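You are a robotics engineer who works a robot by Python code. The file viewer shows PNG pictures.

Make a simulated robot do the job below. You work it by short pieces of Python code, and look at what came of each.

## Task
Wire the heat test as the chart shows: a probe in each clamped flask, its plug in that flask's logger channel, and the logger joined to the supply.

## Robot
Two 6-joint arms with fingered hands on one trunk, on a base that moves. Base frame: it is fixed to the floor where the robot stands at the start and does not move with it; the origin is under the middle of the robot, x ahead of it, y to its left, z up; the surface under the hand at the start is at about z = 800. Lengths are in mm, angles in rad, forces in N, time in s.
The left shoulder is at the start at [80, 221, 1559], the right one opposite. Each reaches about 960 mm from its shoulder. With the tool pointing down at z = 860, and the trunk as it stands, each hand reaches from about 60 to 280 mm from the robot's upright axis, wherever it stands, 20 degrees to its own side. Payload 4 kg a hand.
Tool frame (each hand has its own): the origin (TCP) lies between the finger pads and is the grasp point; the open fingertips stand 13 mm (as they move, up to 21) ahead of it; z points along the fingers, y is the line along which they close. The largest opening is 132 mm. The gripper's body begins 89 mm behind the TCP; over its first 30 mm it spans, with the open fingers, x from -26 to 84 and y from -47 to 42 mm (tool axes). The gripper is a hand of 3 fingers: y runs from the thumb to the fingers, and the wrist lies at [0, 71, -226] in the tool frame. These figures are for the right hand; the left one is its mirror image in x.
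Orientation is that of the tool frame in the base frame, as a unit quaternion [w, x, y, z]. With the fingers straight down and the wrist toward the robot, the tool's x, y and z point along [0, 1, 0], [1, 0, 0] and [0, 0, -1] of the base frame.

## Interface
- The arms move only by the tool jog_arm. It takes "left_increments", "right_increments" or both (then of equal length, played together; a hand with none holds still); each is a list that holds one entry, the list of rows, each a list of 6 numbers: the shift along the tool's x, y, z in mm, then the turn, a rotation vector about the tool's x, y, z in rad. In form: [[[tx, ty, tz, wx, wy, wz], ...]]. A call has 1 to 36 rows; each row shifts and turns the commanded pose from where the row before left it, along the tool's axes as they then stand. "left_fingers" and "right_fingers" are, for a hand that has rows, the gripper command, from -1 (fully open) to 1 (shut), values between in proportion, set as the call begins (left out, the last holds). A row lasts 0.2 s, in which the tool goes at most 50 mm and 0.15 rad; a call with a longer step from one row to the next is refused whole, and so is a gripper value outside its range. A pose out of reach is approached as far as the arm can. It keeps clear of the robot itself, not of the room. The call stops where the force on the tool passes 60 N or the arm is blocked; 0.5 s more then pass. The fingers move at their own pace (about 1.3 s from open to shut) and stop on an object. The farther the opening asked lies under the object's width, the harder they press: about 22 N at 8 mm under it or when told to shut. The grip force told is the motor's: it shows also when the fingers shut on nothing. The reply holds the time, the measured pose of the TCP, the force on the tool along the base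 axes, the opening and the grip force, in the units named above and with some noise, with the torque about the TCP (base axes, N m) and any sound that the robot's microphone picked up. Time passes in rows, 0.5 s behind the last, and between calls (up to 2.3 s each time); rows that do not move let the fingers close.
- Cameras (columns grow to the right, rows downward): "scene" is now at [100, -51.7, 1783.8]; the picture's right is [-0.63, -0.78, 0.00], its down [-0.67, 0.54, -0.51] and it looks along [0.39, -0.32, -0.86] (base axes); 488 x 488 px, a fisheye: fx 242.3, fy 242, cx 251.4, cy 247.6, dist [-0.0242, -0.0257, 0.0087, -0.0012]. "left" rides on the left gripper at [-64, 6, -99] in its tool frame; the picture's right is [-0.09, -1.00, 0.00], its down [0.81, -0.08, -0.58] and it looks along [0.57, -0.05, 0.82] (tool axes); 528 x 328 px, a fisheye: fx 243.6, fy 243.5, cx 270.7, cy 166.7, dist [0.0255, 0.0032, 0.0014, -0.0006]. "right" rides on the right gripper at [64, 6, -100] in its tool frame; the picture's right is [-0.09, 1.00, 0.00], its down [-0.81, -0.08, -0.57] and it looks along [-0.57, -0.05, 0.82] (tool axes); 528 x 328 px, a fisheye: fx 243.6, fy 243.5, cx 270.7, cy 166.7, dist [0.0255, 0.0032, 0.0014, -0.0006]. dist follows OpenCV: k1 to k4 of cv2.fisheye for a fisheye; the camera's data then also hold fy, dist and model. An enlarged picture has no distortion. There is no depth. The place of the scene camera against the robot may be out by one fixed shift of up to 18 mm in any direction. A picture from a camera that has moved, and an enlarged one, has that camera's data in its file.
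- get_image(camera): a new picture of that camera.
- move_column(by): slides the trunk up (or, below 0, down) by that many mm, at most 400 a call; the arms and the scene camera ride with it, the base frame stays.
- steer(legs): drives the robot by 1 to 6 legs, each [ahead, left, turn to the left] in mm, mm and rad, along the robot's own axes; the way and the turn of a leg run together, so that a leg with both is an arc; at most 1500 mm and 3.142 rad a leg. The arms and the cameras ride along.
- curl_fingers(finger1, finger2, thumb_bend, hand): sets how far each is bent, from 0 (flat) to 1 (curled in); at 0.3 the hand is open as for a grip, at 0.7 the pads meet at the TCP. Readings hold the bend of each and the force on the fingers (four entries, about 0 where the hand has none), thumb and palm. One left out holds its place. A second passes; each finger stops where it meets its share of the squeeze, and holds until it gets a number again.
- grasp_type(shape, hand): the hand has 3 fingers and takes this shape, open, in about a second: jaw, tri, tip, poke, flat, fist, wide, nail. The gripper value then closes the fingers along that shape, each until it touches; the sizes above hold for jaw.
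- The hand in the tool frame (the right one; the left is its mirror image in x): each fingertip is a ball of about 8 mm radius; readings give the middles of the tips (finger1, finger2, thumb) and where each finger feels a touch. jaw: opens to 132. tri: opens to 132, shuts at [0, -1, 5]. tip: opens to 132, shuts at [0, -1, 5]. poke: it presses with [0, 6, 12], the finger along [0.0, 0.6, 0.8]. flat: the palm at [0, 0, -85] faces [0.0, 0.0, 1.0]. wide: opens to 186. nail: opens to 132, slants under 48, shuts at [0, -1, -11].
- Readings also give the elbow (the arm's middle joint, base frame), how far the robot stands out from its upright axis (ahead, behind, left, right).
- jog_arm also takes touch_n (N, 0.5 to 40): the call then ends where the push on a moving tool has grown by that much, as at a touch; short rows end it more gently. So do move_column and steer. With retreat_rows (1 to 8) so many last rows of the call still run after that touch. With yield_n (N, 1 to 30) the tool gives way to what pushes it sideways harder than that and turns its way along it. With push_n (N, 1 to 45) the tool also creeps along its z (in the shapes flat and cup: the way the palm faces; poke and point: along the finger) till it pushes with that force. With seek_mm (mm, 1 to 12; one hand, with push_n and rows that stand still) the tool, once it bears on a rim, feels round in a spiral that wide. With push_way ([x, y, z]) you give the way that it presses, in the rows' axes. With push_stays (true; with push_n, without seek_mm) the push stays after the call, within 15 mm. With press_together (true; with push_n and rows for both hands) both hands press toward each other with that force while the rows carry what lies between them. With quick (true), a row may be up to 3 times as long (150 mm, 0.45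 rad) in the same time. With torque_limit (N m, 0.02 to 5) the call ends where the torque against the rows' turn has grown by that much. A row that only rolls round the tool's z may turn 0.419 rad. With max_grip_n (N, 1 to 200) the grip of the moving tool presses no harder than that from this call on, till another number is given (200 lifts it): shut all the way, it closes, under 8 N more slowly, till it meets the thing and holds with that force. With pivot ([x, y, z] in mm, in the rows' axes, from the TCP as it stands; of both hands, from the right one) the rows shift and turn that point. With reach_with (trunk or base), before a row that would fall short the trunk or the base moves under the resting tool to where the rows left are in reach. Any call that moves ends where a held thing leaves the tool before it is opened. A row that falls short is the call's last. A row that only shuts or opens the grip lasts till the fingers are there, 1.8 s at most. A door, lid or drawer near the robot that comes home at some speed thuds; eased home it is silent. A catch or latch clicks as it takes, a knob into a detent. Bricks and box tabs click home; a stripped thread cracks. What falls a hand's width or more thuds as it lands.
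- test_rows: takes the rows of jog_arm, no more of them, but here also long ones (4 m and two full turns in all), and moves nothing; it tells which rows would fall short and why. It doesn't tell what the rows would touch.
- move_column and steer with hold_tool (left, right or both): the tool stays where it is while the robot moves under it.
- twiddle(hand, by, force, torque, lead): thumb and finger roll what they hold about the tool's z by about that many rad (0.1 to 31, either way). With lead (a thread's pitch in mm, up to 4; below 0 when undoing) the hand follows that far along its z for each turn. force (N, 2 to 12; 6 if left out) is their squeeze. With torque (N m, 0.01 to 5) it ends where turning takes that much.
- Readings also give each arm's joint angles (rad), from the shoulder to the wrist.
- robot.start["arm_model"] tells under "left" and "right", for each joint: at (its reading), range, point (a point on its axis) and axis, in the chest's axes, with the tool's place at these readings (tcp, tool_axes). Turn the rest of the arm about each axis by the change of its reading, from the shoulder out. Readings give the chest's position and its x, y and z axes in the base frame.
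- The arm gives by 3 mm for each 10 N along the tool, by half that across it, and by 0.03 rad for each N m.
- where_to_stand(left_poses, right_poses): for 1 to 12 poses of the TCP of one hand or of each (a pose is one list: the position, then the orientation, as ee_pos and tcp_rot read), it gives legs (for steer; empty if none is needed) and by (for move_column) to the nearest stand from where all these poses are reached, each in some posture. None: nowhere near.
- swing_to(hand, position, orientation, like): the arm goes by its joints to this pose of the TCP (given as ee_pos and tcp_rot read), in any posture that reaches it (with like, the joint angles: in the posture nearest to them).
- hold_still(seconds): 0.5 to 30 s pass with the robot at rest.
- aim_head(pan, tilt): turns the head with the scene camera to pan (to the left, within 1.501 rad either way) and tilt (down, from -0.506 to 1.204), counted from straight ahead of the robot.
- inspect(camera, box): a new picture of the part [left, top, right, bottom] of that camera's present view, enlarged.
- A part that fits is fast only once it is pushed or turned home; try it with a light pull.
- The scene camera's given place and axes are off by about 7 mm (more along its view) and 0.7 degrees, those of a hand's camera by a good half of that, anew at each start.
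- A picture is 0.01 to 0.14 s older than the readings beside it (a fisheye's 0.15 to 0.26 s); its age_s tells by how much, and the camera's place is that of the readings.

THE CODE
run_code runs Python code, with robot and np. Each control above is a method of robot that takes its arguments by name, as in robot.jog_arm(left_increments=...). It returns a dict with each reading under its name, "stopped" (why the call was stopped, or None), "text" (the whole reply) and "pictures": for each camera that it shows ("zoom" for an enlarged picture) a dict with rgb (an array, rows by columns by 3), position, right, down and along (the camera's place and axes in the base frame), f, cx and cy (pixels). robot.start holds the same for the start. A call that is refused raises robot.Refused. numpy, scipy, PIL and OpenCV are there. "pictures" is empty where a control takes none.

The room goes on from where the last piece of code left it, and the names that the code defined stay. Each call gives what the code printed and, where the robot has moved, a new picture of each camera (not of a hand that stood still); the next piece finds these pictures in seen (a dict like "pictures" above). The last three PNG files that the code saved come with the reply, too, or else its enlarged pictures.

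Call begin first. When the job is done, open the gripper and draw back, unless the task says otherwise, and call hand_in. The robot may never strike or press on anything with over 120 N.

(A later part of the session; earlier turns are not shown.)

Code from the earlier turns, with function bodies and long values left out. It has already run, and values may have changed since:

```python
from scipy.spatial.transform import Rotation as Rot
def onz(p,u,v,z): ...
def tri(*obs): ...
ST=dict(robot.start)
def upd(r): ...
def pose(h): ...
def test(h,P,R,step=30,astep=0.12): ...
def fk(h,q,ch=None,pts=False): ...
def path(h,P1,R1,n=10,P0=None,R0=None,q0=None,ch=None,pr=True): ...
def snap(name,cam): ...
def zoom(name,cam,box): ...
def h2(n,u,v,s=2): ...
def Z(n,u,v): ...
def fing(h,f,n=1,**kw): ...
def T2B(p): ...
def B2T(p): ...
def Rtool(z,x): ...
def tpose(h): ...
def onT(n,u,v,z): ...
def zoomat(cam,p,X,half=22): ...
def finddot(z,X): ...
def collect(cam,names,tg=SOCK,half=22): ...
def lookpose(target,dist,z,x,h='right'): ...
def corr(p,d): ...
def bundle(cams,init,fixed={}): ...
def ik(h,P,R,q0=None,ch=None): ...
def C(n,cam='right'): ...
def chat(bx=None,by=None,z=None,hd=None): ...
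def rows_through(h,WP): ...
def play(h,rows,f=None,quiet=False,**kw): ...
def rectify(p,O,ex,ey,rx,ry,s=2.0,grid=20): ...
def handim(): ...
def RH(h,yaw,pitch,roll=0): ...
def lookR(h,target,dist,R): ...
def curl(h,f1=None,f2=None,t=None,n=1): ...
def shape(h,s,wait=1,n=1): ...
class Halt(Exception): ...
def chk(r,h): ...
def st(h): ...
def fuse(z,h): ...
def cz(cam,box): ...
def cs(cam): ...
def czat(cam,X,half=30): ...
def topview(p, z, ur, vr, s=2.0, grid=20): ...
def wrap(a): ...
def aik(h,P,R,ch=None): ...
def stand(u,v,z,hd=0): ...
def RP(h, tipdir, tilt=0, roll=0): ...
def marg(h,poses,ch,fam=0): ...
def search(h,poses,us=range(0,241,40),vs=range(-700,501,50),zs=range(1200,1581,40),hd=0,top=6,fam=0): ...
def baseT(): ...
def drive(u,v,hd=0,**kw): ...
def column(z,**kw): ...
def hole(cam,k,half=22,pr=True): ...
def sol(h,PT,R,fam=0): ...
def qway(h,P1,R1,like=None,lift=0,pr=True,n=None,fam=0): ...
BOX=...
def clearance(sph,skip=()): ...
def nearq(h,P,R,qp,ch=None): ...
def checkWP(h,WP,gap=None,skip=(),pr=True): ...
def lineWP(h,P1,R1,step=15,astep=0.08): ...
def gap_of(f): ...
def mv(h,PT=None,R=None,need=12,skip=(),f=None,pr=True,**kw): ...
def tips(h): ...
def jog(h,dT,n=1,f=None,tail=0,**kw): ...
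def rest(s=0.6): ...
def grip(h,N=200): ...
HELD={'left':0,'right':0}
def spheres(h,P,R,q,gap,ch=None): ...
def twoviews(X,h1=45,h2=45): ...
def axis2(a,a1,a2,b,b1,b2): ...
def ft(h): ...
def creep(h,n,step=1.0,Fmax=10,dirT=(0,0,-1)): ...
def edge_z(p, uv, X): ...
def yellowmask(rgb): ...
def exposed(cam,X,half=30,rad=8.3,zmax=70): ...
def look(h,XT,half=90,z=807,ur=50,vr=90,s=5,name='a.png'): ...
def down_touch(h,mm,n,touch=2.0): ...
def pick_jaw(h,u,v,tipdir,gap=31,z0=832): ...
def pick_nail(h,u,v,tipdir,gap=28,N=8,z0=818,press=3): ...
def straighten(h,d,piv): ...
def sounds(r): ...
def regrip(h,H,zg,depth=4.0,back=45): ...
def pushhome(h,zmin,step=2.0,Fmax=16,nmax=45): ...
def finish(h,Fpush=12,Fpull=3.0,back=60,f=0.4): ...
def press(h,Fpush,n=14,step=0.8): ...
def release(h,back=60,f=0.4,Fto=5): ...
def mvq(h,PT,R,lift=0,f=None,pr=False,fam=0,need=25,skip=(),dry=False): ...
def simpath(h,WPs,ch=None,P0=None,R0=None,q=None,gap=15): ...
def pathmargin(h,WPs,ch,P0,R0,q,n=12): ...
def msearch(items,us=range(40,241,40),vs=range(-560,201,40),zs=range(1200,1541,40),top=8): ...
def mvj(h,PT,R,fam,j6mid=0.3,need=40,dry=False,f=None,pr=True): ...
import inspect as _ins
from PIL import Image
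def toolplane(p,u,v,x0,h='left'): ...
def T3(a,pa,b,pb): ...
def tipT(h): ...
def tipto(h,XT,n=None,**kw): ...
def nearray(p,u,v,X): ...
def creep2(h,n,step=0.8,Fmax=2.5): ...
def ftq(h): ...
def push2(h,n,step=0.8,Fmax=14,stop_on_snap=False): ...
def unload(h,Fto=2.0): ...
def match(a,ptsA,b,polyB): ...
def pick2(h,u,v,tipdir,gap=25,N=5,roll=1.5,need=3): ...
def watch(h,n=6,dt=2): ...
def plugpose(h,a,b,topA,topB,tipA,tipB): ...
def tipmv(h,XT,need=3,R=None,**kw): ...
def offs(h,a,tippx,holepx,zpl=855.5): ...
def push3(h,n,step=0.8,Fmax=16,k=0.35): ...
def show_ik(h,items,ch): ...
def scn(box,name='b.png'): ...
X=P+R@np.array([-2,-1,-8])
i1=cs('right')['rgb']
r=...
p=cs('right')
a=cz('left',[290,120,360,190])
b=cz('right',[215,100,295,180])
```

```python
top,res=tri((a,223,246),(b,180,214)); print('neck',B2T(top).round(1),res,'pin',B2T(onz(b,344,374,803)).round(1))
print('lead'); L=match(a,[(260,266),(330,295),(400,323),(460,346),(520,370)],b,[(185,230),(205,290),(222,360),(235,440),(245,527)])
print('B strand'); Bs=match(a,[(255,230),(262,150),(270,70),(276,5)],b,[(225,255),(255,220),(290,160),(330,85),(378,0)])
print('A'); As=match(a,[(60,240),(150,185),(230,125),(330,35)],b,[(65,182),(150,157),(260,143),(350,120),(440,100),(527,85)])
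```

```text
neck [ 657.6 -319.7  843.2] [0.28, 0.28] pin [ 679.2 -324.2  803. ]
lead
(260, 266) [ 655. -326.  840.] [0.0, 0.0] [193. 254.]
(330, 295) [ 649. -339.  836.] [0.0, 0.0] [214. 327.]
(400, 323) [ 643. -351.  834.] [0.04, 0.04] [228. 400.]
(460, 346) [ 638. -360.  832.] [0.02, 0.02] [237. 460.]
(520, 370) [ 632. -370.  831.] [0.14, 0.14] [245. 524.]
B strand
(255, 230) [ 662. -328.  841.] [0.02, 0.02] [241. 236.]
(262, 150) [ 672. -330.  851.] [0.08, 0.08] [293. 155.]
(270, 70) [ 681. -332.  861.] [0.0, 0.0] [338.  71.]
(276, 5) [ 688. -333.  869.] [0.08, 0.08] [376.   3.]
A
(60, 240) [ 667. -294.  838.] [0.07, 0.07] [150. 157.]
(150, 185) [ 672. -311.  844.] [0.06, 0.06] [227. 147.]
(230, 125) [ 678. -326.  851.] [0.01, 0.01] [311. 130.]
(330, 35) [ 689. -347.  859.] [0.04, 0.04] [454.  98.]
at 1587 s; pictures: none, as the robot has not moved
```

```python
BOX['cables']=([675,-500,800],[800,160,960])
mv('right',(600,-440,930),RH('right',45,8),need=5)
mv('right',(600,-500,1000),RH('right',30,12),need=15)
mvq('right',(540,-450,940),RP('right',59),fam=1,dry=True,pr=True)
mvq('right',(540,-450,940),RP('right',59),fam=1,need=20)
upd(robot.grasp_type(shape='jaw',hand='right')); fing('right',1-22/66,5)
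_c=BOX.pop('cables')
mv('right',(625,-381,885),RP('right',59),need=8); rest(0.5)
a=cz('left',[290,110,430,220]); b=cz('right',[200,90,350,230])
Image.fromarray(np.hstack([a['rgb'],b['rgb']])).save('a.png')
```

```text
clear (21.8, 'fkn', 'cables', 0) jointmargin 0.7 jump 0.09
right T [ 601.1 -438.1  930.7] F [-0.3 -0.2 -0.9] gap 26.3 grip 0.0 J [-0.284, -0.14, 0.0, 1.616, 1.494, -1.204, 0.024] ch 1408.9 t 1588.0
clear (42.8, 'fmid', 'cables', 0) jointmargin 0.57 jump 0.06
right T [ 598.2 -502.   996.8] F [-0.3  0.7  0.9] gap 26.3 grip 0.0 J [-0.241, -0.309, 0.0, 2.002, 1.314, -1.03, 0.374] ch 1408.9 t 1589.4
q1 [-0.822  0.209  0.     1.811  2.445  1.787  1.122] margin 0.22
   4 tcp [ 657. -515. 1042.] wrist [ 461. -646. 1053.] z [ 0.95  0.29 -0.13] cam [ 0.2  -0.21  0.96]
   8 tcp [ 698. -535. 1065.] wrist [ 475. -615. 1066.] z [ 0.98  0.09 -0.17] cam [ 0.19 -0.52  0.83]
   12 tcp [ 720. -552. 1062.] wrist [ 486. -582. 1081.] z [ 0.95 -0.06 -0.31] cam [ 0.15 -0.78  0.61]
   16 tcp [ 721. -555. 1037.] wrist [ 493. -546. 1097.] z [ 0.85 -0.14 -0.51] cam [ 0.06 -0.93  0.35]
   20 tcp [ 699. -540. 1000.] wrist [ 495. -509. 1115.] z [ 0.68 -0.14 -0.72] cam [-0.09 -0.99  0.12]
   24 tcp [ 652. -509.  964.] wrist [ 492. -471. 1134.] z [ 0.44 -0.09 -0.89] cam [-0.26 -0.96 -0.03]
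   28 tcp [ 582. -470.  942.] wrist [ 485. -433. 1155.] z [ 0.15 -0.03 -0.99] cam [-0.44 -0.9  -0.05]
   30 tcp [ 540. -450.  940.] wrist [ 479. -414. 1166.] z [-0. -0. -1.] cam [-0.52 -0.86 -0.  ]
clear (18.6, 'tip', 'cables', 21) jointmargin -0.1 jump 0.1
clear (18.6, 'tip', 'cables', 21) jointmargin -0.1 jump 0.1
Traceback (most recent call last):
  File "code255", line 5, in <module>
    mvq('right',(540,-450,940),RP('right',59),fam=1,need=20)
    ~~~^^^^^^^^^^^^^^^^^^^^^^^^^^^^^^^^^^^^^^^^^^^^^^^^^^^^^
  File "code101", line 6, in mvq
    if c<need or mg<0.03:raise Halt(f'clearance {c} margin {mg}')
                         ^^^^^^^^^^^^^^^^^^^^^^^^^^^^^^^^^^^^^^^^
Halt: clearance 18.6 margin 0.22047065186512826
at 1589 s; pictures: scene, right
```

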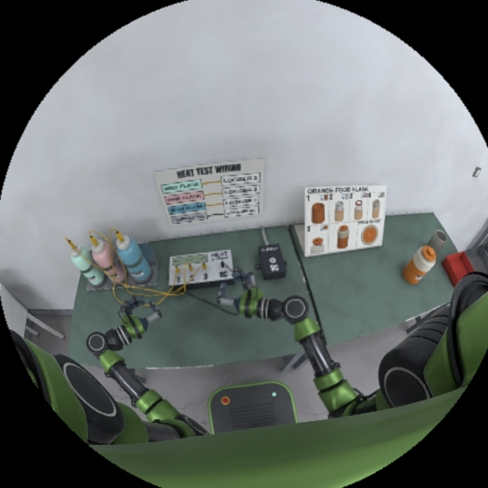

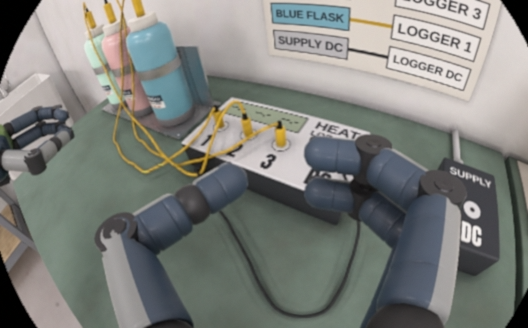

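```python
mvq('right',(540,-450,940),RP('right',59),fam=1,need=15)
upd(robot.grasp_type(shape='jaw',hand='right')); fing('right',1-22/66,5)
_c=BOX.pop('cables')
mv('right',(625,-381,885),RP('right',59),need=8); rest(0.5)
a=cz('left',[290,110,430,220]); b=cz('right',[200,90,350,230])
Image.fromarray(np.hstack([a['rgb'],b['rgb']])).save('a.png')
```

```text
clear (18.6, 'tip', 'cables', 21) jointmargin -0.1 jump 0.1
right T [ 538.8 -452.8  937.1] F [ 0.4 -0.   0. ] gap 26.3 grip 0.0 J [-0.841, 0.199, 0.0, 1.819, 2.416, 1.791, 1.115] ch 1408.3 t 1596.2
clear (41.2, 'tip', 'logger', 8) jointmargin 0.25 jump 0.07
right T [ 624.9 -380.7  887.1] F [-0.3 -1.1 -0.6] gap 22.0 grip 0.1 J [-0.803, 0.466, 0.0, 1.283, 2.466, 1.562, 1.283] ch 1408.2 t 1601.8
at 1602 s; pictures: scene, right, a.png
```

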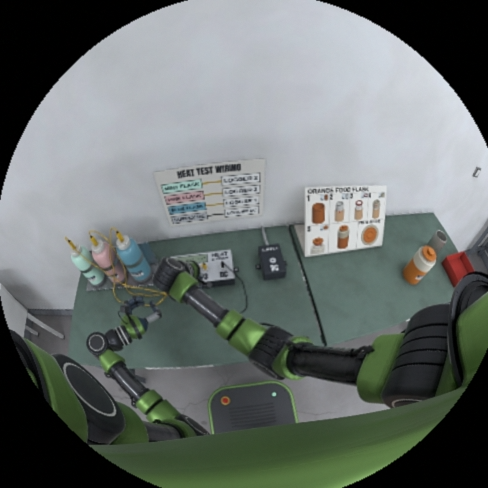

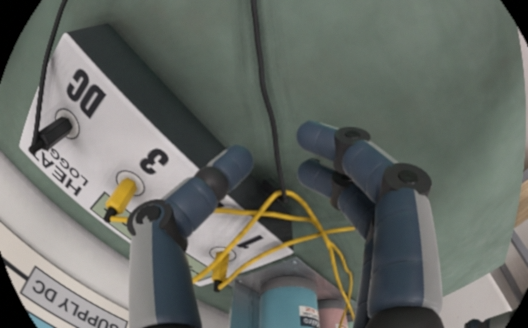

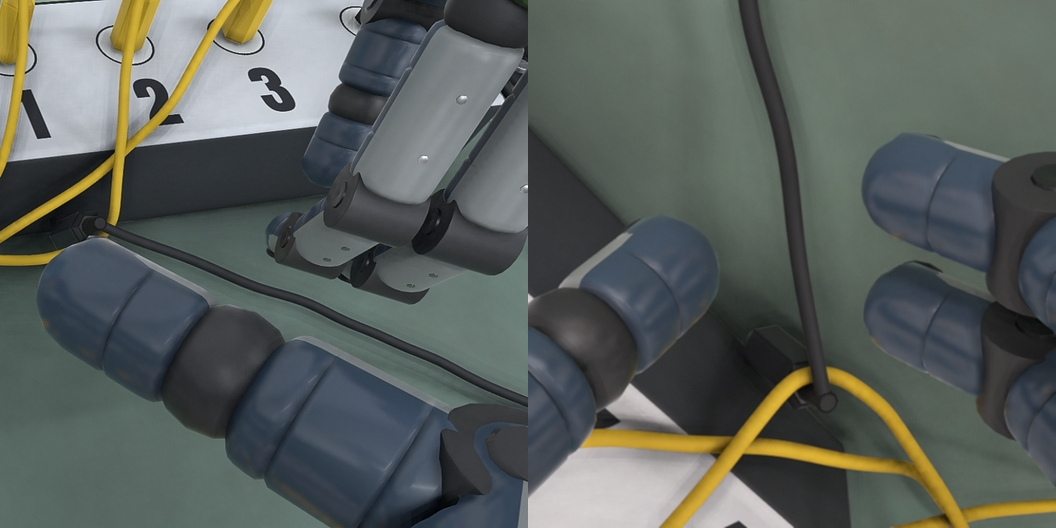

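```python
mv('right',(632,-370,850),RP('right',59),need=3,step=10)
r=mv('right',(632,-370,832),RP('right',59),need=2,step=5,touch_n=1.8); print(r['stopped']); rest(0.5)
i1=cz('right',[200,90,350,230])['rgb']
upd(robot.jog_arm(right_increments=[[[0.]*6]*8],right_fingers=1.0,max_grip_n=200)); rest(0.5); ftq('right'); print(ST['right_fingertips'])
b=cz('right',[200,90,350,230])
Image.fromarray(np.hstack([i1,b['rgb']])).save('a.png')
```

```text
clear (17.6, 'tmid', 'logger', 2) jointmargin 0.39 jump 0.07
right T [ 632.4 -370.5  849.7] F [-0.7 -0.   0.1] gap 22.0 grip 0.1 J [-0.806, 0.503, 0.0, 1.115, 2.461, 1.461, 1.368] ch 1408.2 t 1603.6
clear (6.3, 'tkn', 'logger', 1) jointmargin 0.4 jump 0.05
right T [ 631.4 -366.9  831.5] F [-0.1 -0.4 -0.1] gap 22.0 grip 0.1 J [-0.81, 0.513, 0.0, 1.045, 2.454, 1.415, 1.41] ch 1408.2 t 1604.9
None
T [ 631.3 -367.   831.6] F [-0.3  0.  -0.4] gap 0.0 grip 22.3 [0.0, 0.0, 0.1, 0.0, 0.0, 0.0] [[8.2, 7.7, -11.4], [-11.2, 7.1, -9.1], [0.6, -5.3, -12.8]]
[[12.0, 5.5, 5.3], [-11.9, 3.9, 5.5], [0.4, -1.7, 3.8]]
at 1608 s; pictures: scene, right, a.png
```

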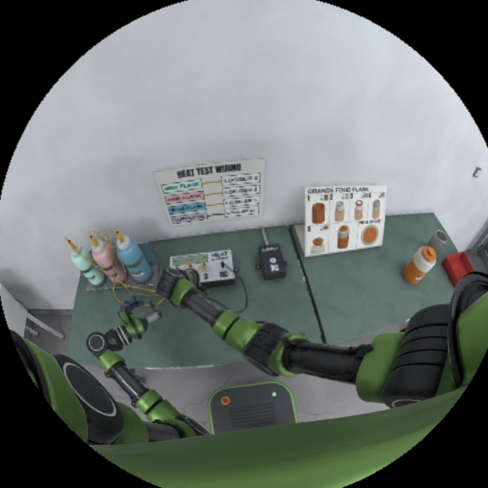

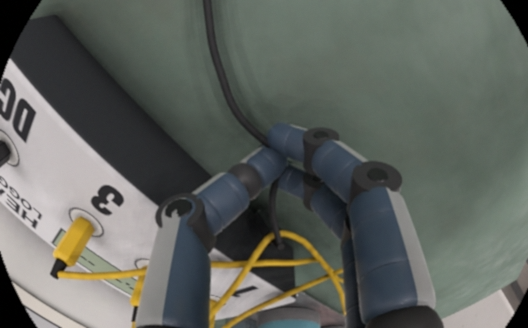

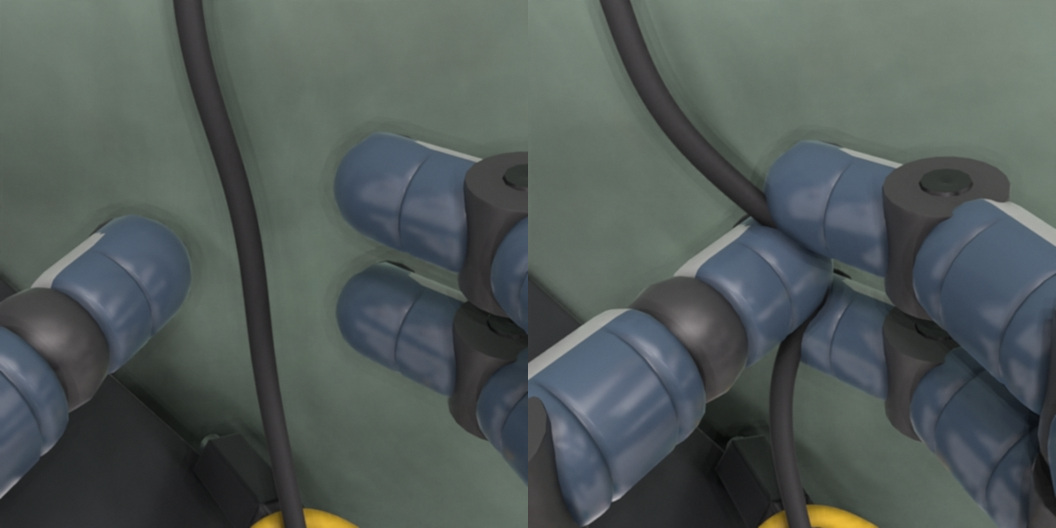

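```python
i1=cz('left',[300,120,420,220])['rgb']
r=jog('right',(0,0,15),3,tail=2); ftq('right')
i2=cz('left',[300,120,420,220])['rgb']
Image.fromarray(np.hstack([i1,i2])).save('a.png')
```

```text
T [ 632.3 -369.   846.4] F [-0.2 -0.2 -0.1] gap 0.0 grip 21.9 [0.0, 0.0, 0.0, 0.0, 0.0, 0.0] [[8.2, 7.7, -11.4], [-11.2, 7.1, -9.1], [0.6, -5.3, -12.8]]
at 1609 s; pictures: scene, right, a.png
```

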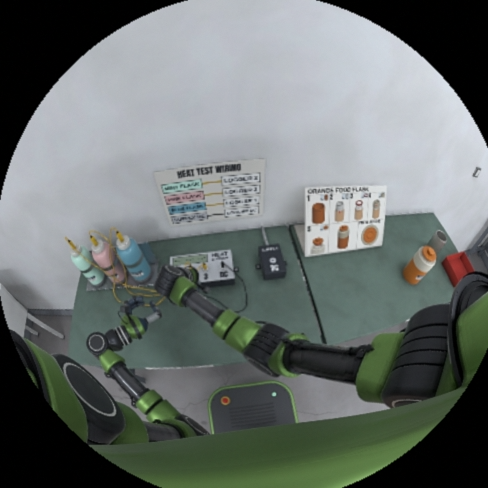

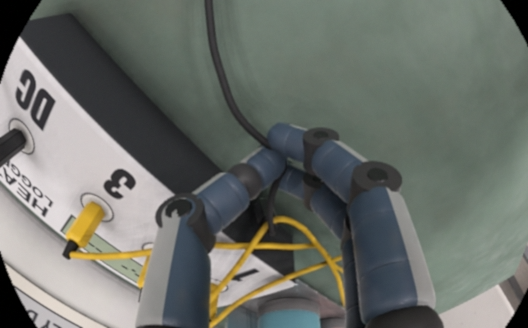

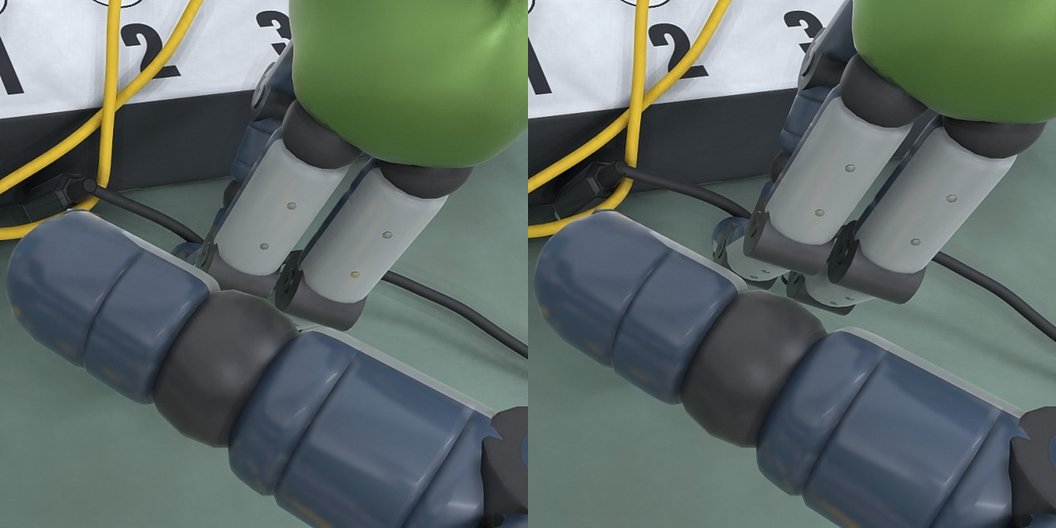

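```python
ims=[]
for dT in [(4,4,20),(6,6,20),(6,6,20),(4,6,20)]:
    r=jog('right',dT,3,tail=3,touch_n=1.5); F=B2T(np.array(ST['right_mean force'])); print(r['stopped'],sounds(r),F.round(2))
    ims.append(cz('left',[280,60,420,200])['rgb'])
    if r['stopped']: break
while len(ims)<4: ims.append(np.zeros_like(ims[0]))
Image.fromarray(np.vstack([np.hstack(ims[:2]),np.hstack(ims[2:])])).save('a.png'); st('right')
```

```text
None [] [ 0.22 -0.37 -0.25]
None [] [-0.03 -0.31 -0.37]
None [] [-0.11 -0.21 -0.37]
None [] [ 0.03 -0.23  0.27]
right T [ 651.8 -345.8  925.3] F [-0.6 -0.2 -0.4] gap 0.0 grip 22.5 J [-0.81, 0.609, 0.0, 1.159, 2.464, 1.581, 1.278] ch 1408.2 t 1615.9
at 1616 s; pictures: scene, right, a.png
```

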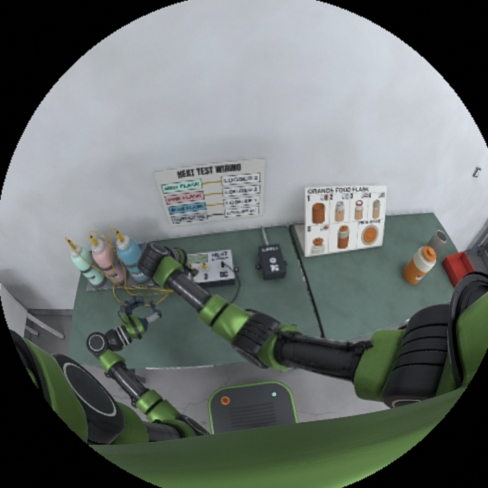

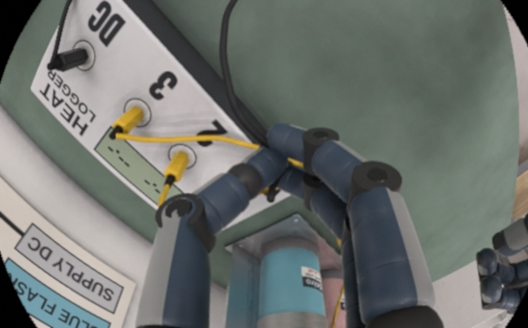

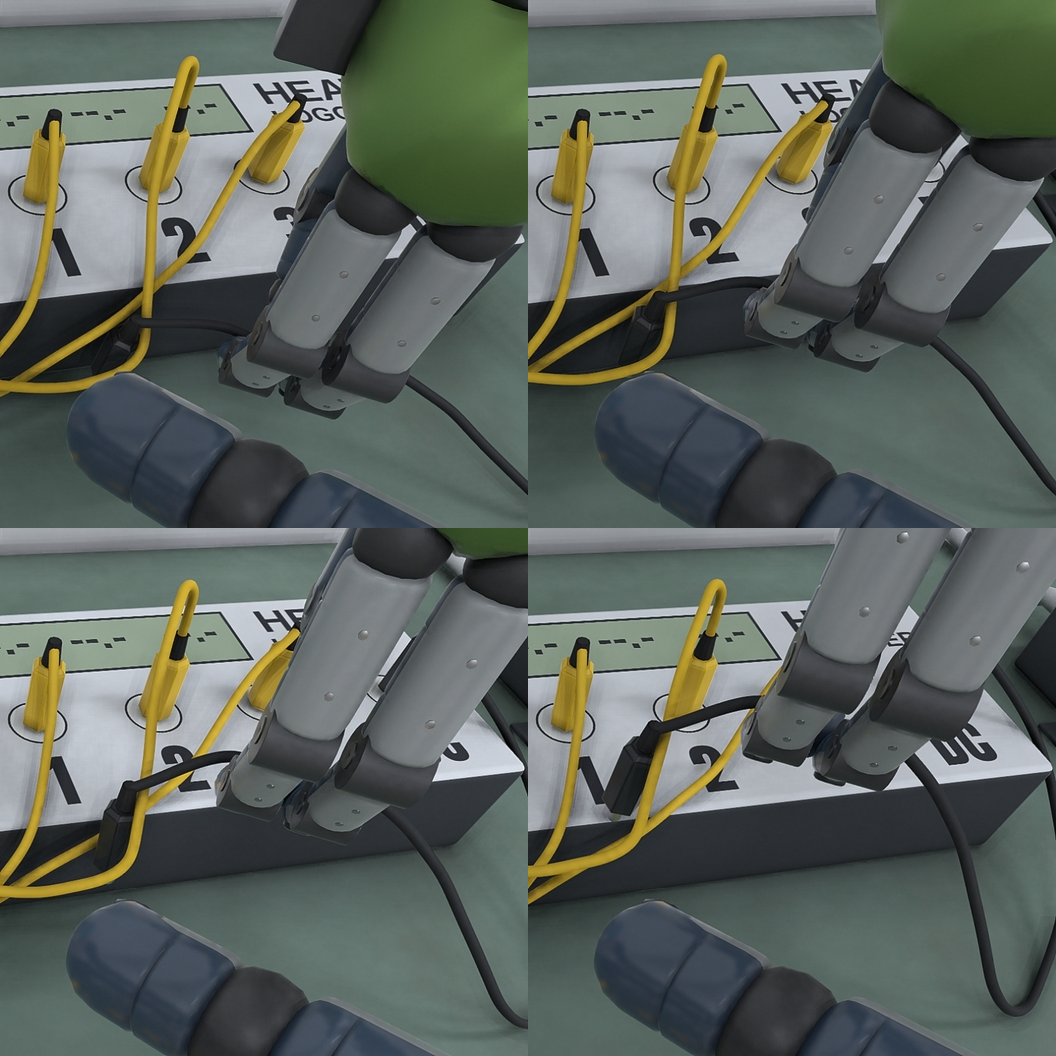

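```python
r=jog('right',(0,0,28),3,tail=1)
r=jog('right',(-105,-70,0),10,tail=2,touch_n=1.5); print(r['stopped'],sounds(r)); st('right')
r=jog('right',(-10,-10,-70),8,tail=3); st('right')
a=cz('left',[340,130,500,290]); Image.fromarray(a['rgb']).save('a.png')
scn([150,240,290,350])
```

```text
None []
right T [ 547.1 -416.8  955.5] F [ 0.2  0.8 -0.1] gap 0.0 grip 22.1 J [-0.869, 0.29, 0.0, 1.751, 2.428, 1.826, 1.145] ch 1408.1 t 1622.8
right T [ 536.8 -427.   886.7] F [ 0.4 -0.2 -0.4] gap 0.0 grip 21.9 J [-0.873, 0.208, 0.0, 1.658, 2.449, 1.695, 1.262] ch 1408.1 t 1625.2
at 1625 s; pictures: scene, right, a.png, b.png
```

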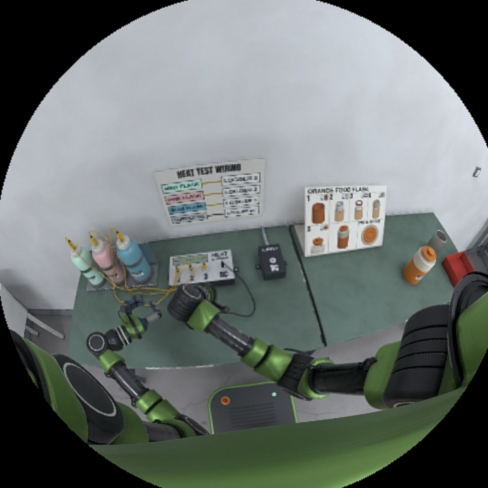

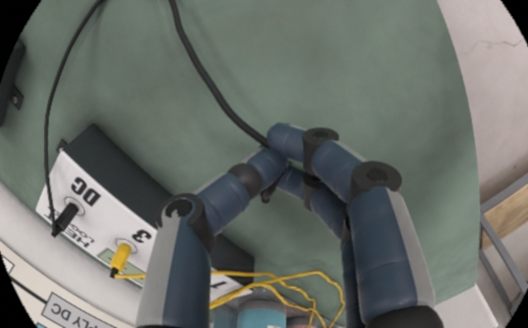

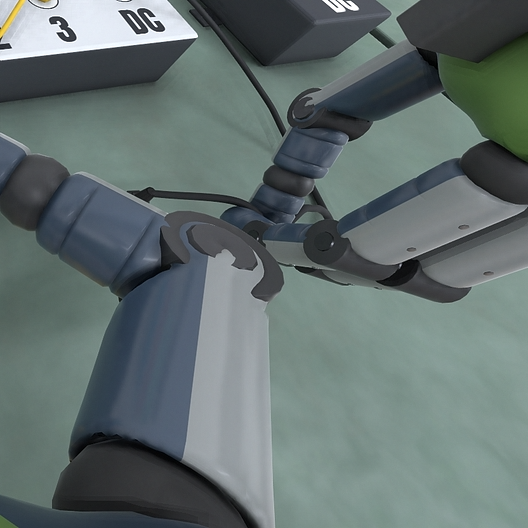

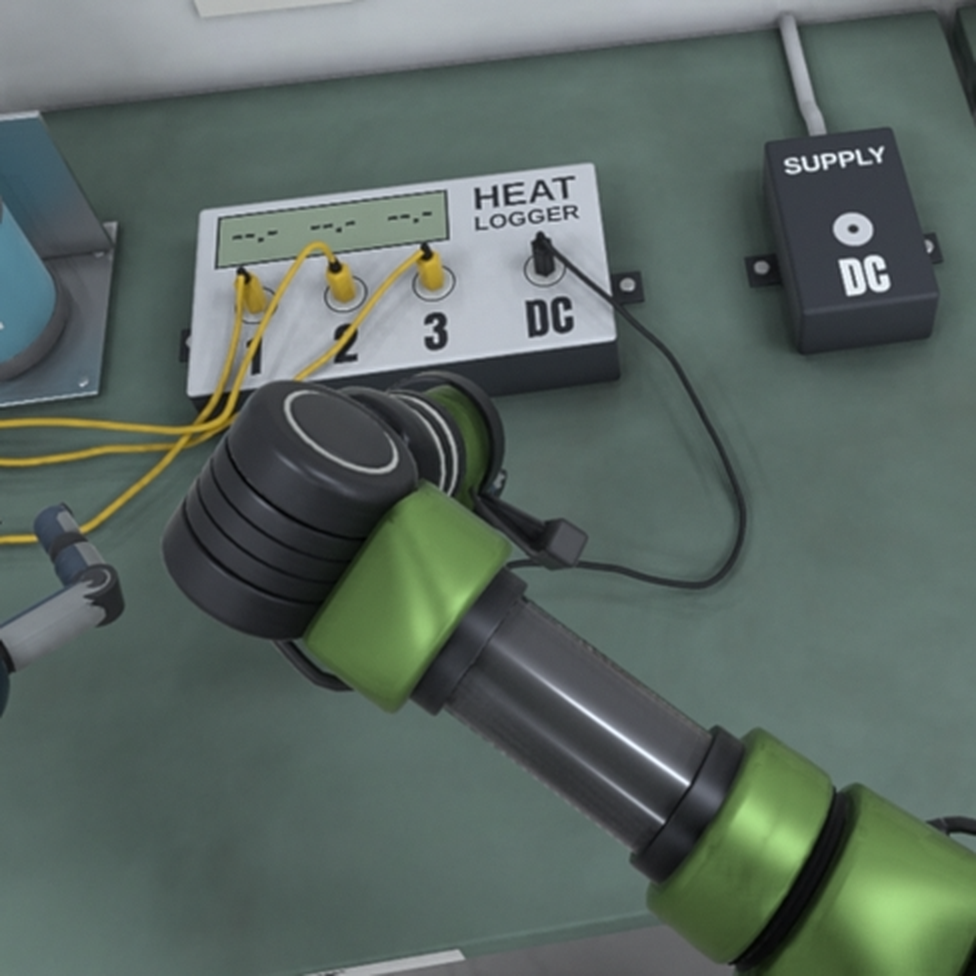

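```python
jog('right',(0,0,-20),3,tail=1)
jog('right',(-3,-18,-6),3)
jog('right',(-3,-16,-14),3)
jog('right',(-2,-12,-18),3)
jog('right',(-1,-6,-10),2,tail=2); st('right')
r=fing('right',1-26/66,5); print(sounds(r))
jog('right',(0,0,35),4)
P,R=pose('right'); PT=B2T(P)
mv('right',(PT[0]+25,PT[1]+40,900),RP('right',70),need=8)
upd(robot.grasp_type(shape='nail',hand='right')); fing('right',1-25/66,5); rest(0.5)
r=look('right',np.array([PT[0]+30,PT[1]+65,807]),half=100,z=807,ur=90,vr=90,s=4)
```

```text
right T [ 529.1 -477.7  817.7] F [-0.8 -0.3 -0.3] gap 0.0 grip 21.9 J [-0.805, 0.07, 0.0, 1.63, 2.464, 1.524, 1.316] ch 1408.1 t 1630.6
[]
clear (47.9, 'tip', 'table', 0) jointmargin 0.35 jump 0.05
right T [ 553.8 -439.2  900.4] F [-0.6 -0.8  0. ] gap 26.8 grip 0.1 J [-0.817, 0.187, 0.0, 1.728, 2.512, 1.59, 1.04] ch 1408.1 t 1634.6
at 1639 s; pictures: scene, right, a.png
```

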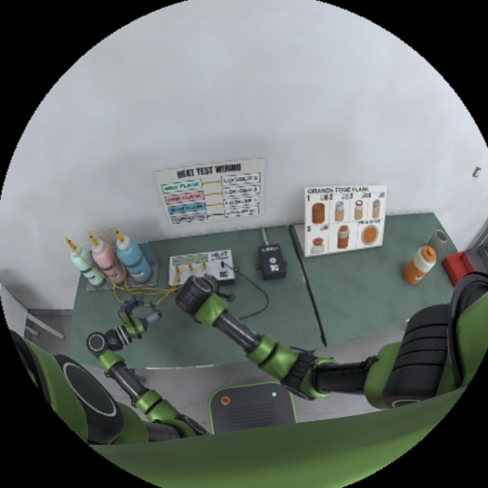

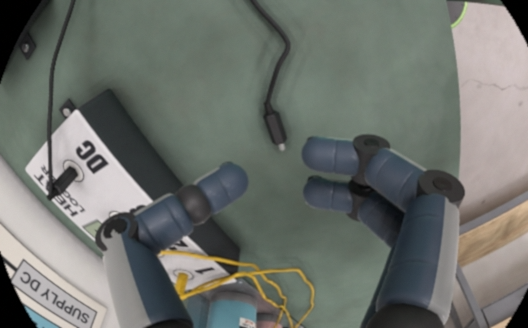

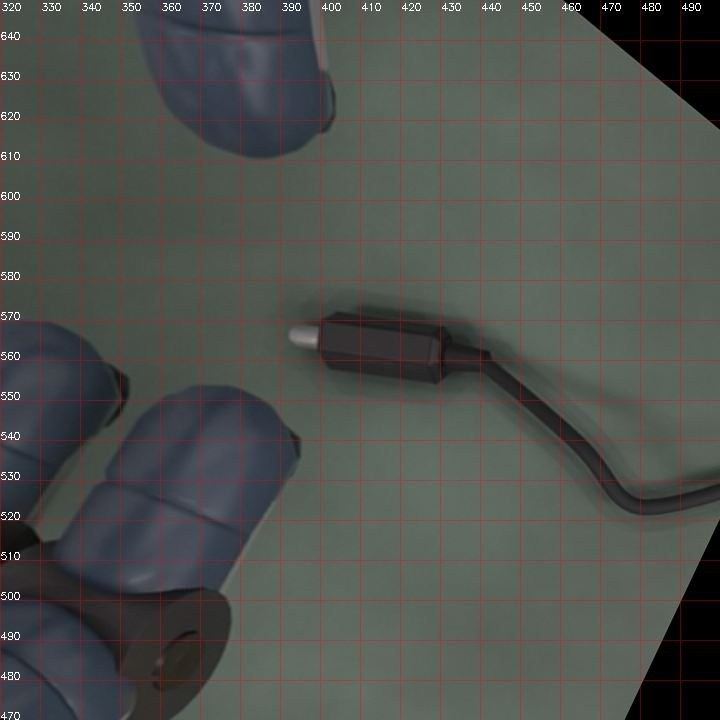

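```python
pick2('right',563.2,-416.8,82.8,roll=1.2)
jog('right',(0,0,4.5),2,tail=2); ftq('right')
watch('right',3,2)
HELD['right']=27
jog('right',(0,0,6),2,tail=1)
grip('right',8); watch('right',7,3)
p=cz('right',[200,100,340,240]); Image.fromarray(p['rgb']).save('a.png')
```

```text
clear (16.6, 'tip', 'table', 5) jointmargin 0.27 jump 0.06
right T [ 564.3 -417.   813.9] F [-0.8  0.4  0.9] gap 25.1 grip 0.0 J [-0.812, 0.19, 0.0, 1.473, 2.581, 1.267, 1.002] ch 1408.1 t 1640.5
touch right T [ 561.2 -416.5  799.4] F [ 0.1 -0.6  0.3] gap 25.0 grip 0.0 J [-0.813, 0.192, 0.0, 1.429, 2.573, 1.23, 1.028] ch 1408.1 t 1644.8
T [ 561.3 -416.5  799.4] F [-0.1  0.   2.4] gap 24.9 grip 0.1 [0.0, 0.0, 0.0, 0.0, 4.0, 0.0] [None, None, [0.6, -20.1, -0.6]]
T [ 560.9 -416.6  798.6] F [0.2 0.3 3. ] gap 11.8 grip 4.9 [1.8, 1.8, 0.1, 0.0, 4.7, 0.0] [[11.5, 8.1, -9.6], [-11.2, 6.5, -9.2], [0.1, -8.7, -8.5]]
[[11.6, 13.2, -10.4], [-11.7, 11.5, -11.1], [0.1, -13.9, -12.9]]
T [ 562.1 -416.7  800.3] F [-0.1  0.   1. ] gap 10.9 grip 5.1 [1.0, 0.8, 0.1, 0.0, 1.4, 0.1] [[11.0, 4.8, -7.9], [-11.9, 5.3, -8.0], [-0.3, -6.2, -8.9]]
1652.8 8.3 5.0 [2.3, 1.7, 0.0, 0.1, 3.1, 0.0] [[11.0, 5.2, -6.0], [-12.5, 4.6, -6.8], [-0.6, -6.4, -9.9]]
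1654.8 8.3 5.3 [2.5, 1.7, 0.0, 0.0, 3.0, 0.0] [[10.7, 5.2, -6.1], [-12.6, 5.2, -7.0], [0.3, -6.2, -9.6]]
1656.8 8.3 4.8 [2.3, 1.7, 0.0, 0.0, 3.1, 0.0] [[11.3, 5.3, -5.9], [-12.0, 4.5, -7.5], [-0.2, -6.5, -9.3]]
gap 8.0 grip 8.7 [[12.1, 10.6, -11.2], [-11.6, 10.8, -10.4], [0.1, -12.8, -12.5]] [3.4, 2.7, 0.0, 0.0, 5.4, 0.0] F [0.28, -0.15, -0.31]
1661.8 8.0 8.1 [3.4, 2.7, 0.0, 0.1, 5.4, 0.1] [[10.1, 4.4, -4.2], [-12.7, 4.7, -6.1], [-0.1, -6.7, -9.4]]
1664.8 8.0 7.7 [3.4, 2.6, 0.0, 0.1, 5.3, 0.0] [[9.9, 4.6, -5.0], [-12.6, 5.2, -6.5], [-0.1, -7.3, -9.3]]
1667.8 8.0 7.9 [3.4, 2.8, 0.0, 0.1, 5.5, 0.1] [[9.9, 5.1, -5.6], [-12.9, 5.5, -5.5], [-0.2, -6.6, -8.9]]
1670.8 7.9 8.1 [3.5, 2.6, 0.0, 0.1, 5.6, 0.1] [[9.6, 4.8, -5.1], [-11.9, 4.6, -5.2], [0.0, -7.5, -9.7]]
1673.8 7.9 7.7 [3.5, 2.6, 0.0, 0.1, 5.6, 0.0] [[9.8, 4.9, -5.6], [-12.7, 5.1, -5.2], [-0.1, -7.5, -9.0]]
1676.8 7.9 8.0 [3.5, 2.7, 0.0, 0.0, 5.6, 0.0] [[9.7, 5.1, -3.9], [-12.2, 4.8, -5.5], [-0.2, -6.5, -8.7]]
1679.8 7.9 7.6 [3.5, 2.6, 0.1, 0.0, 5.6, 0.0] [[10.5, 5.9, -4.8], [-12.6, 5.9, -5.4], [-0.4, -7.1, -9.2]]
at 1680 s; pictures: scene, right, a.png
```

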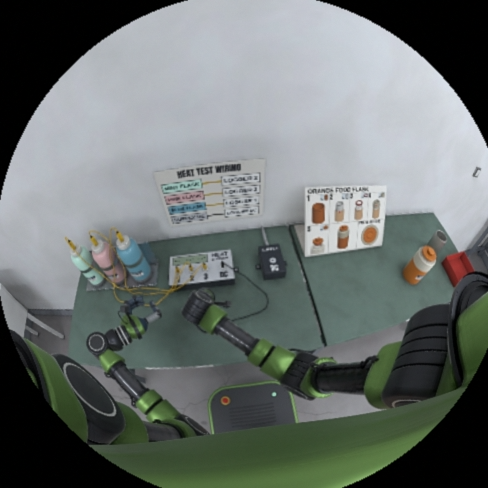

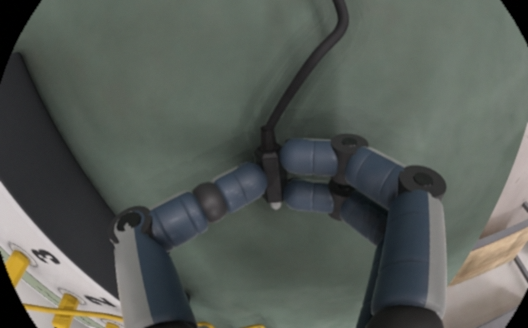

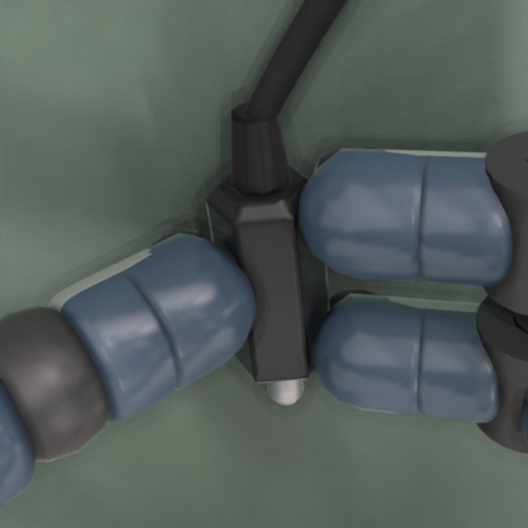

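```python
jog('right',(0,0,35),4)
mv('right',(540,-580,860),RP('right',68),need=10,step=15)
mv('right',(520,-730,885),RP('right',50),need=10,step=15); rest(0.5); ftq('right')
mvq('right',(615,-700,935),RH('right',12,0),fam=0,dry=True,pr=True)
```

```text
clear (44.7, 'tip', 'table', 0) jointmargin 0.27 jump 0.04
right T [ 539.4 -581.8  862.2] F [-0.4 -0.9 -0.2] gap 7.9 grip 8.2 J [-0.564, -0.093, 0.0, 1.939, 2.583, 1.417, 0.906] ch 1408.2 t 1683.9
clear (66.3, 'tip', 'table', 0) jointmargin 0.24 jump 0.04
right T [ 519.4 -728.7  883.7] F [0.  0.9 0.2] gap 7.8 grip 8.0 J [-0.188, -0.227, 0.0, 2.129, 2.618, 1.44, 0.831] ch 1408.2 t 1686.5
T [ 519.3 -728.7  883.5] F [-0.  -0.6 -0.2] gap 7.8 grip 8.5 [3.1, 2.9, 0.0, 0.1, 5.4, 0.0] [[9.7, 4.1, -5.2], [-12.0, 4.9, -5.0], [-0.1, -6.8, -8.1]]
q1 [ 0.337 -0.326  0.     1.691  1.638 -1.253 -0.214] margin 0.75
   4 tcp [ 576. -787.  891.] wrist [ 469. -705. 1085.] z [ 0.21 -0.22 -0.95] cam [-0.5  -0.86  0.09]
   8 tcp [ 621. -832.  914.] wrist [ 467. -727. 1059.] z [ 0.42 -0.42 -0.81] cam [-0.34 -0.9   0.29]
   12 tcp [ 654. -852.  943.] wrist [ 462. -748. 1034.] z [ 0.61 -0.52 -0.59] cam [-0.2  -0.83  0.53]
   16 tcp [ 674. -843.  965.] wrist [ 454. -768. 1009.] z [ 0.78 -0.51 -0.36] cam [-0.07 -0.65  0.75]
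   20 tcp [ 677. -809.  972.] wrist [ 442. -786.  984.] z [ 0.92 -0.36 -0.17] cam [ 0.   -0.42  0.91]
   24 tcp [ 659. -757.  961.] wrist [ 427. -802.  959.] z [ 0.99 -0.11 -0.05] cam [ 0.03 -0.18  0.98]
   28 tcp [ 615. -700.  935.] wrist [ 409. -816.  935.] z [ 0.98  0.21 -0.  ] cam [-0.  0.  1.]
clear (65.7, 'wrist', 'table', 27) jointmargin -0.09 jump 0.1
at 1687 s; pictures: scene, right
```

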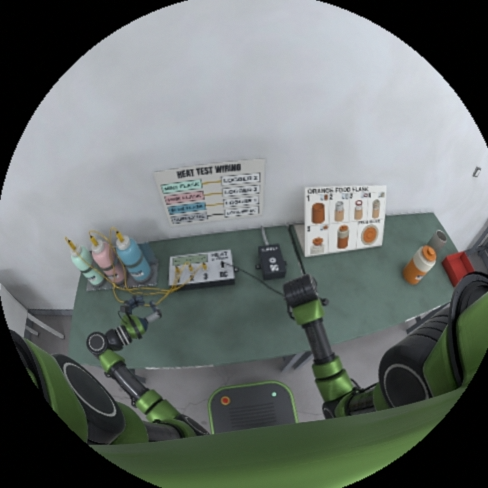

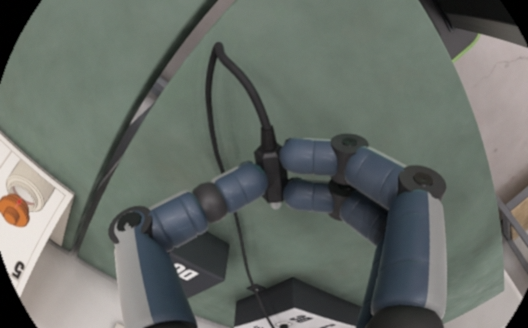

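```python
mv('right',(520,-630,885),RP('right',62),need=10,step=15)
mvq('right',(615,-650,940),RH('right',12,0),fam=0,dry=True,pr=True)
mvq('right',(615,-650,940),RH('right',12,0),fam=0,need=25)
rest(0.5); ftq('right')
mv('left',(590,-330,965),RH('left',-22,12),need=20)
mv('left',(585,-485,930),RH('left',-45,6),need=15)
rest(0.5)
P,R=pose('right'); X=P+R@np.array([-2,-1,-8])
a,b=twoviews(X,40,55)
```

```text
clear (85.6, 'tip', 'table', 0) jointmargin 0.24 jump 0.04
right T [ 520.1 -629.1  886.9] F [ 0.4 -0.2  0.3] gap 7.8 grip 7.9 J [-0.476, -0.173, 0.0, 2.087, 2.583, 1.48, 0.885] ch 1408.2 t 1689.0
q1 [ 0.132 -0.36   0.     1.731  1.685 -1.053 -0.227] margin 0.79
   3 tcp [ 570. -668.  888.] wrist [ 463. -617. 1093.] z [ 0.19 -0.13 -0.97] cam [-0.34 -0.94  0.06]
   6 tcp [ 611. -703.  899.] wrist [ 465. -637. 1073.] z [ 0.36 -0.25 -0.9 ] cam [-0.22 -0.96  0.18]
   9 tcp [ 643. -731.  916.] wrist [ 465. -658. 1053.] z [ 0.53 -0.35 -0.77] cam [-0.11 -0.93  0.35]
   12 tcp [ 666. -746.  936.] wrist [ 462. -679. 1034.] z [ 0.67 -0.41 -0.62] cam [-0.02 -0.84  0.54]
   15 tcp [ 679. -748.  952.] wrist [ 456. -699. 1014.] z [ 0.8  -0.4  -0.45] cam [ 0.04 -0.7   0.71]
   18 tcp [ 681. -736.  963.] wrist [ 448. -718.  995.] z [ 0.9  -0.33 -0.28] cam [ 0.08 -0.52  0.85]
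   21 tcp [ 672. -714.  964.] wrist [ 437. -736.  976.] z [ 0.97 -0.19 -0.15] cam [ 0.08 -0.32  0.94]
   24 tcp [ 650. -683.  956.] wrist [ 424. -752.  958.] z [ 1.   -0.01 -0.05] cam [ 0.05 -0.14  0.99]
   27 tcp [ 615. -650.  940.] wrist [ 409. -766.  940.] z [0.98 0.21 0.  ] cam [-0.  0.  1.]
clear (70.8, 'wrist', 'table', 26) jointmargin -0.08 jump 0.1
clear (70.8, 'wrist', 'table', 26) jointmargin -0.08 jump 0.1
["right hand out of reach, approached as far as the arm can: row 17 (row 17: the arm can't take that pose from this posture; short by 4.0 mm and 0.087 rad)"]
right t 1692.7 pos [538.3, -854.0, 954.2] q [0.003, 0.686, -0.482, 0.545] F [-0.2, 0.5, -0.2] M [-0.02, 0.0, 0.02] gap 7.7 grip 8.5 J [-0.12, -0.291, 0.0, 1.888, 1.773, 0.005, 0.52]
Traceback (most recent call last):
  File "code264", line 3, in <module>
    mvq('right',(615,-650,940),RH('right',12,0),fam=0,need=25)
    ~~~^^^^^^^^^^^^^^^^^^^^^^^^^^^^^^^^^^^^^^^^^^^^^^^^^^^^^^^
  File "code101", line 7, in mvq
    r=play(h,rows_through(h,WP),f=f,quiet=True);chk(r,h);st(h);return r
                                                ~~~^^^^^
  File "code43", line 5, in chk
    brief(r,h);raise Halt([l for l in r['text'].split('\n') if 'reach' in l or 'stop' in l.lower()])
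               ^^^^^^^^^^^^^^^^^^^^^^^^^^^^^^^^^^^^^^^^^^^^^^^^^^^^^^^^^^^^^^^^^^^^^^^^^^^^^^^^^^^^^
Halt: ["right hand out of reach, approached as far as the arm can: row 17 (row 17: the arm can't take that pose from this posture; short by 4.0 mm and 0.087 rad)"]
at 1693 s; pictures: scene, right
```

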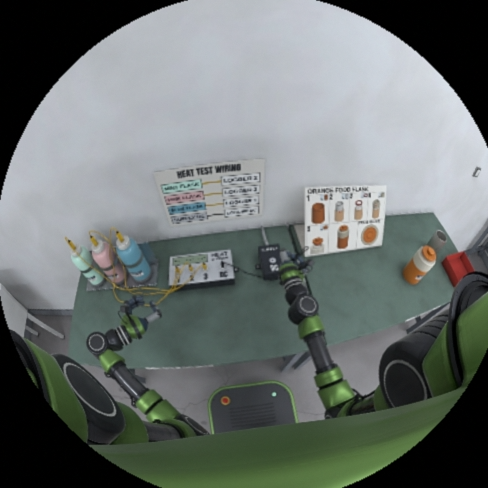

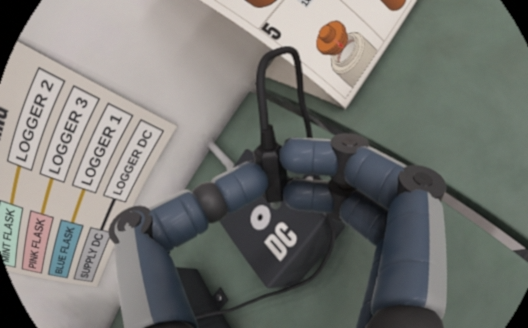

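```python
st('right')
mvq('right',(615,-650,940),RH('right',12,0),fam=0,need=25,pr=True)
rest(0.5); ftq('right')
```

```text
right T [ 678.8 -747.2  954.2] F [-0.3  0.5 -0.2] gap 7.7 grip 8.5 J [-0.12, -0.291, 0.0, 1.888, 1.773, 0.005, 0.52] ch 1408.2 t 1692.7
q1 [ 0.131 -0.36   0.     1.731  1.685 -1.052 -0.227] margin 0.79
   3 tcp [ 667. -760.  921.] wrist [ 449. -713. 1000.] z [ 0.77 -0.43 -0.46] cam [ 0.17 -0.56  0.81]
   6 tcp [ 656. -762.  893.] wrist [ 445. -721.  992.] z [ 0.75 -0.42 -0.51] cam [ 0.3  -0.46  0.84]
   9 tcp [ 648. -754.  872.] wrist [ 441. -729.  984.] z [ 0.76 -0.38 -0.53] cam [ 0.41 -0.35  0.84]
   12 tcp [ 641. -737.  859.] wrist [ 436. -737.  975.] z [ 0.8  -0.29 -0.53] cam [ 0.48 -0.23  0.85]
   15 tcp [ 637. -715.  856.] wrist [ 430. -744.  967.] z [ 0.85 -0.18 -0.5 ] cam [ 0.48 -0.12  0.87]
   18 tcp [ 633. -691.  866.] wrist [ 424. -751.  959.] z [ 0.91 -0.04 -0.42] cam [ 0.41 -0.03  0.91]
   21 tcp [ 628. -668.  889.] wrist [ 418. -758.  951.] z [ 0.96  0.09 -0.28] cam [0.28 0.01 0.96]
   24 tcp [ 619. -653.  926.] wrist [ 411. -764.  943.] z [ 0.98  0.19 -0.08] cam [0.08 0.01 1.  ]
   25 tcp [ 615. -650.  940.] wrist [ 409. -766.  940.] z [0.98 0.21 0.  ] cam [-0.  0.  1.]
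clear (36.4, 'held', 'table', 13) jointmargin -0.05 jump 1.56
["right hand out of reach, approached as far as the arm can: row 1 (row 1: the arm can't take that pose from this posture; short by 9.0 mm and 0.052 rad)"]
right t 1693.6 pos [537.8, -854.6, 951.9] q [0.009, 0.688, -0.479, 0.544] F [0.3, -0.4, -0.2] M [0.03, -0.03, -0.02] gap 7.7 grip 7.5 J [-0.124, -0.291, 0.0, 1.883, 1.763, 0.012, 0.517]
Traceback (most recent call last):
  File "code265", line 2, in <module>
    mvq('right',(615,-650,940),RH('right',12,0),fam=0,need=25,pr=True)
    ~~~^^^^^^^^^^^^^^^^^^^^^^^^^^^^^^^^^^^^^^^^^^^^^^^^^^^^^^^^^^^^^^^
  File "code101", line 7, in mvq
    r=play(h,rows_through(h,WP),f=f,quiet=True);chk(r,h);st(h);return r
                                                ~~~^^^^^
  File "code43", line 5, in chk
    brief(r,h);raise Halt([l for l in r['text'].split('\n') if 'reach' in l or 'stop' in l.lower()])
               ^^^^^^^^^^^^^^^^^^^^^^^^^^^^^^^^^^^^^^^^^^^^^^^^^^^^^^^^^^^^^^^^^^^^^^^^^^^^^^^^^^^^^
Halt: ["right hand out of reach, approached as far as the arm can: row 1 (row 1: the arm can't take that pose from this posture; short by 9.0 mm and 0.052 rad)"]
at 1694 s; pictures: scene, right
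```

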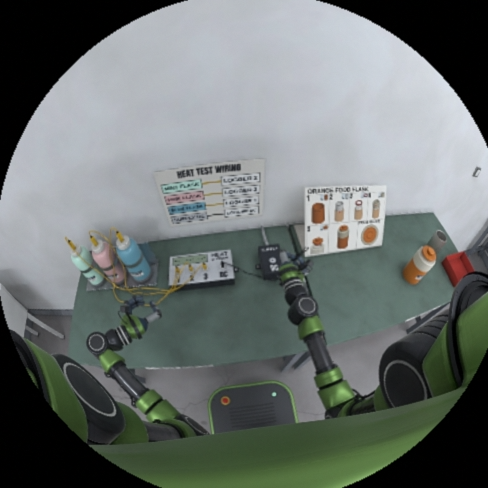

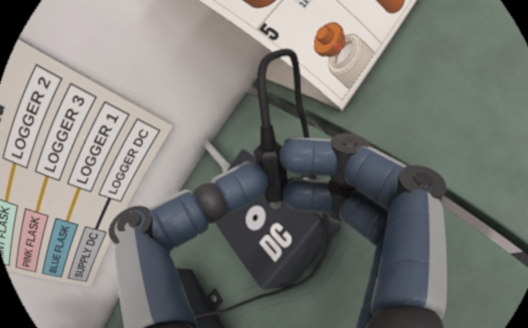

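```python
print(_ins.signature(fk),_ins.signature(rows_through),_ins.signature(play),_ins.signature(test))
q0=np.array(ST['right_joint angles']); P,R=pose('right')
out=fk('right',q0,chat()); print(out[0].round(1),P, np.degrees(Rot.from_matrix(out[1].T@R).magnitude()))
q1=[q for q,m in aik('right',T2B(np.array([615,-650,940.])),RH('right',12,0),chat())][0]; print(q0,q1.round(2))
dP=P-out[0]; dR=out[1].T@R
qm=q0.copy(); qm[5]=-0.35
WP=[]
def seg(qa,qb,n):
    for t in np.linspace(0,1,n+1)[1:]:
        o=fk('right',qa+(qb-qa)*t,chat()); WP.append((o[0]+dP,o[1]@dR))
seg(q0,qm,4); seg(qm,q1,10)
print([B2T(w[0]).round().tolist() for w in WP])
rows=rows_through('right',WP); print(len(rows))
print(robot.test_rows(right_increments=[[list(map(float,r)) for r in rows]])['text'][:600])
```

```text
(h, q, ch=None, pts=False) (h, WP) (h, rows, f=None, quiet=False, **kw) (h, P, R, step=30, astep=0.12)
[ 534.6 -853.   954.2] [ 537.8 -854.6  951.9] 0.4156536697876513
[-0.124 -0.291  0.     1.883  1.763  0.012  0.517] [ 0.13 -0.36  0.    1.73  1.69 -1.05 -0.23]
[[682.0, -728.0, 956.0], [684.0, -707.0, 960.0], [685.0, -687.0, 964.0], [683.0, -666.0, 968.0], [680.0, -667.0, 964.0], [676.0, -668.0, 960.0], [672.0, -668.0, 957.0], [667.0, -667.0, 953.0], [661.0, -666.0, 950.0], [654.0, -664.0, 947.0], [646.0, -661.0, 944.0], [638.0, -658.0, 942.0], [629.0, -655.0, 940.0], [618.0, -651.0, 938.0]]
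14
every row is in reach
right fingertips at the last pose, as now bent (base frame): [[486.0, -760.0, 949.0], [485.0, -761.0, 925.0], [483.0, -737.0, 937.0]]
at 1694 s; pictures: scene
```

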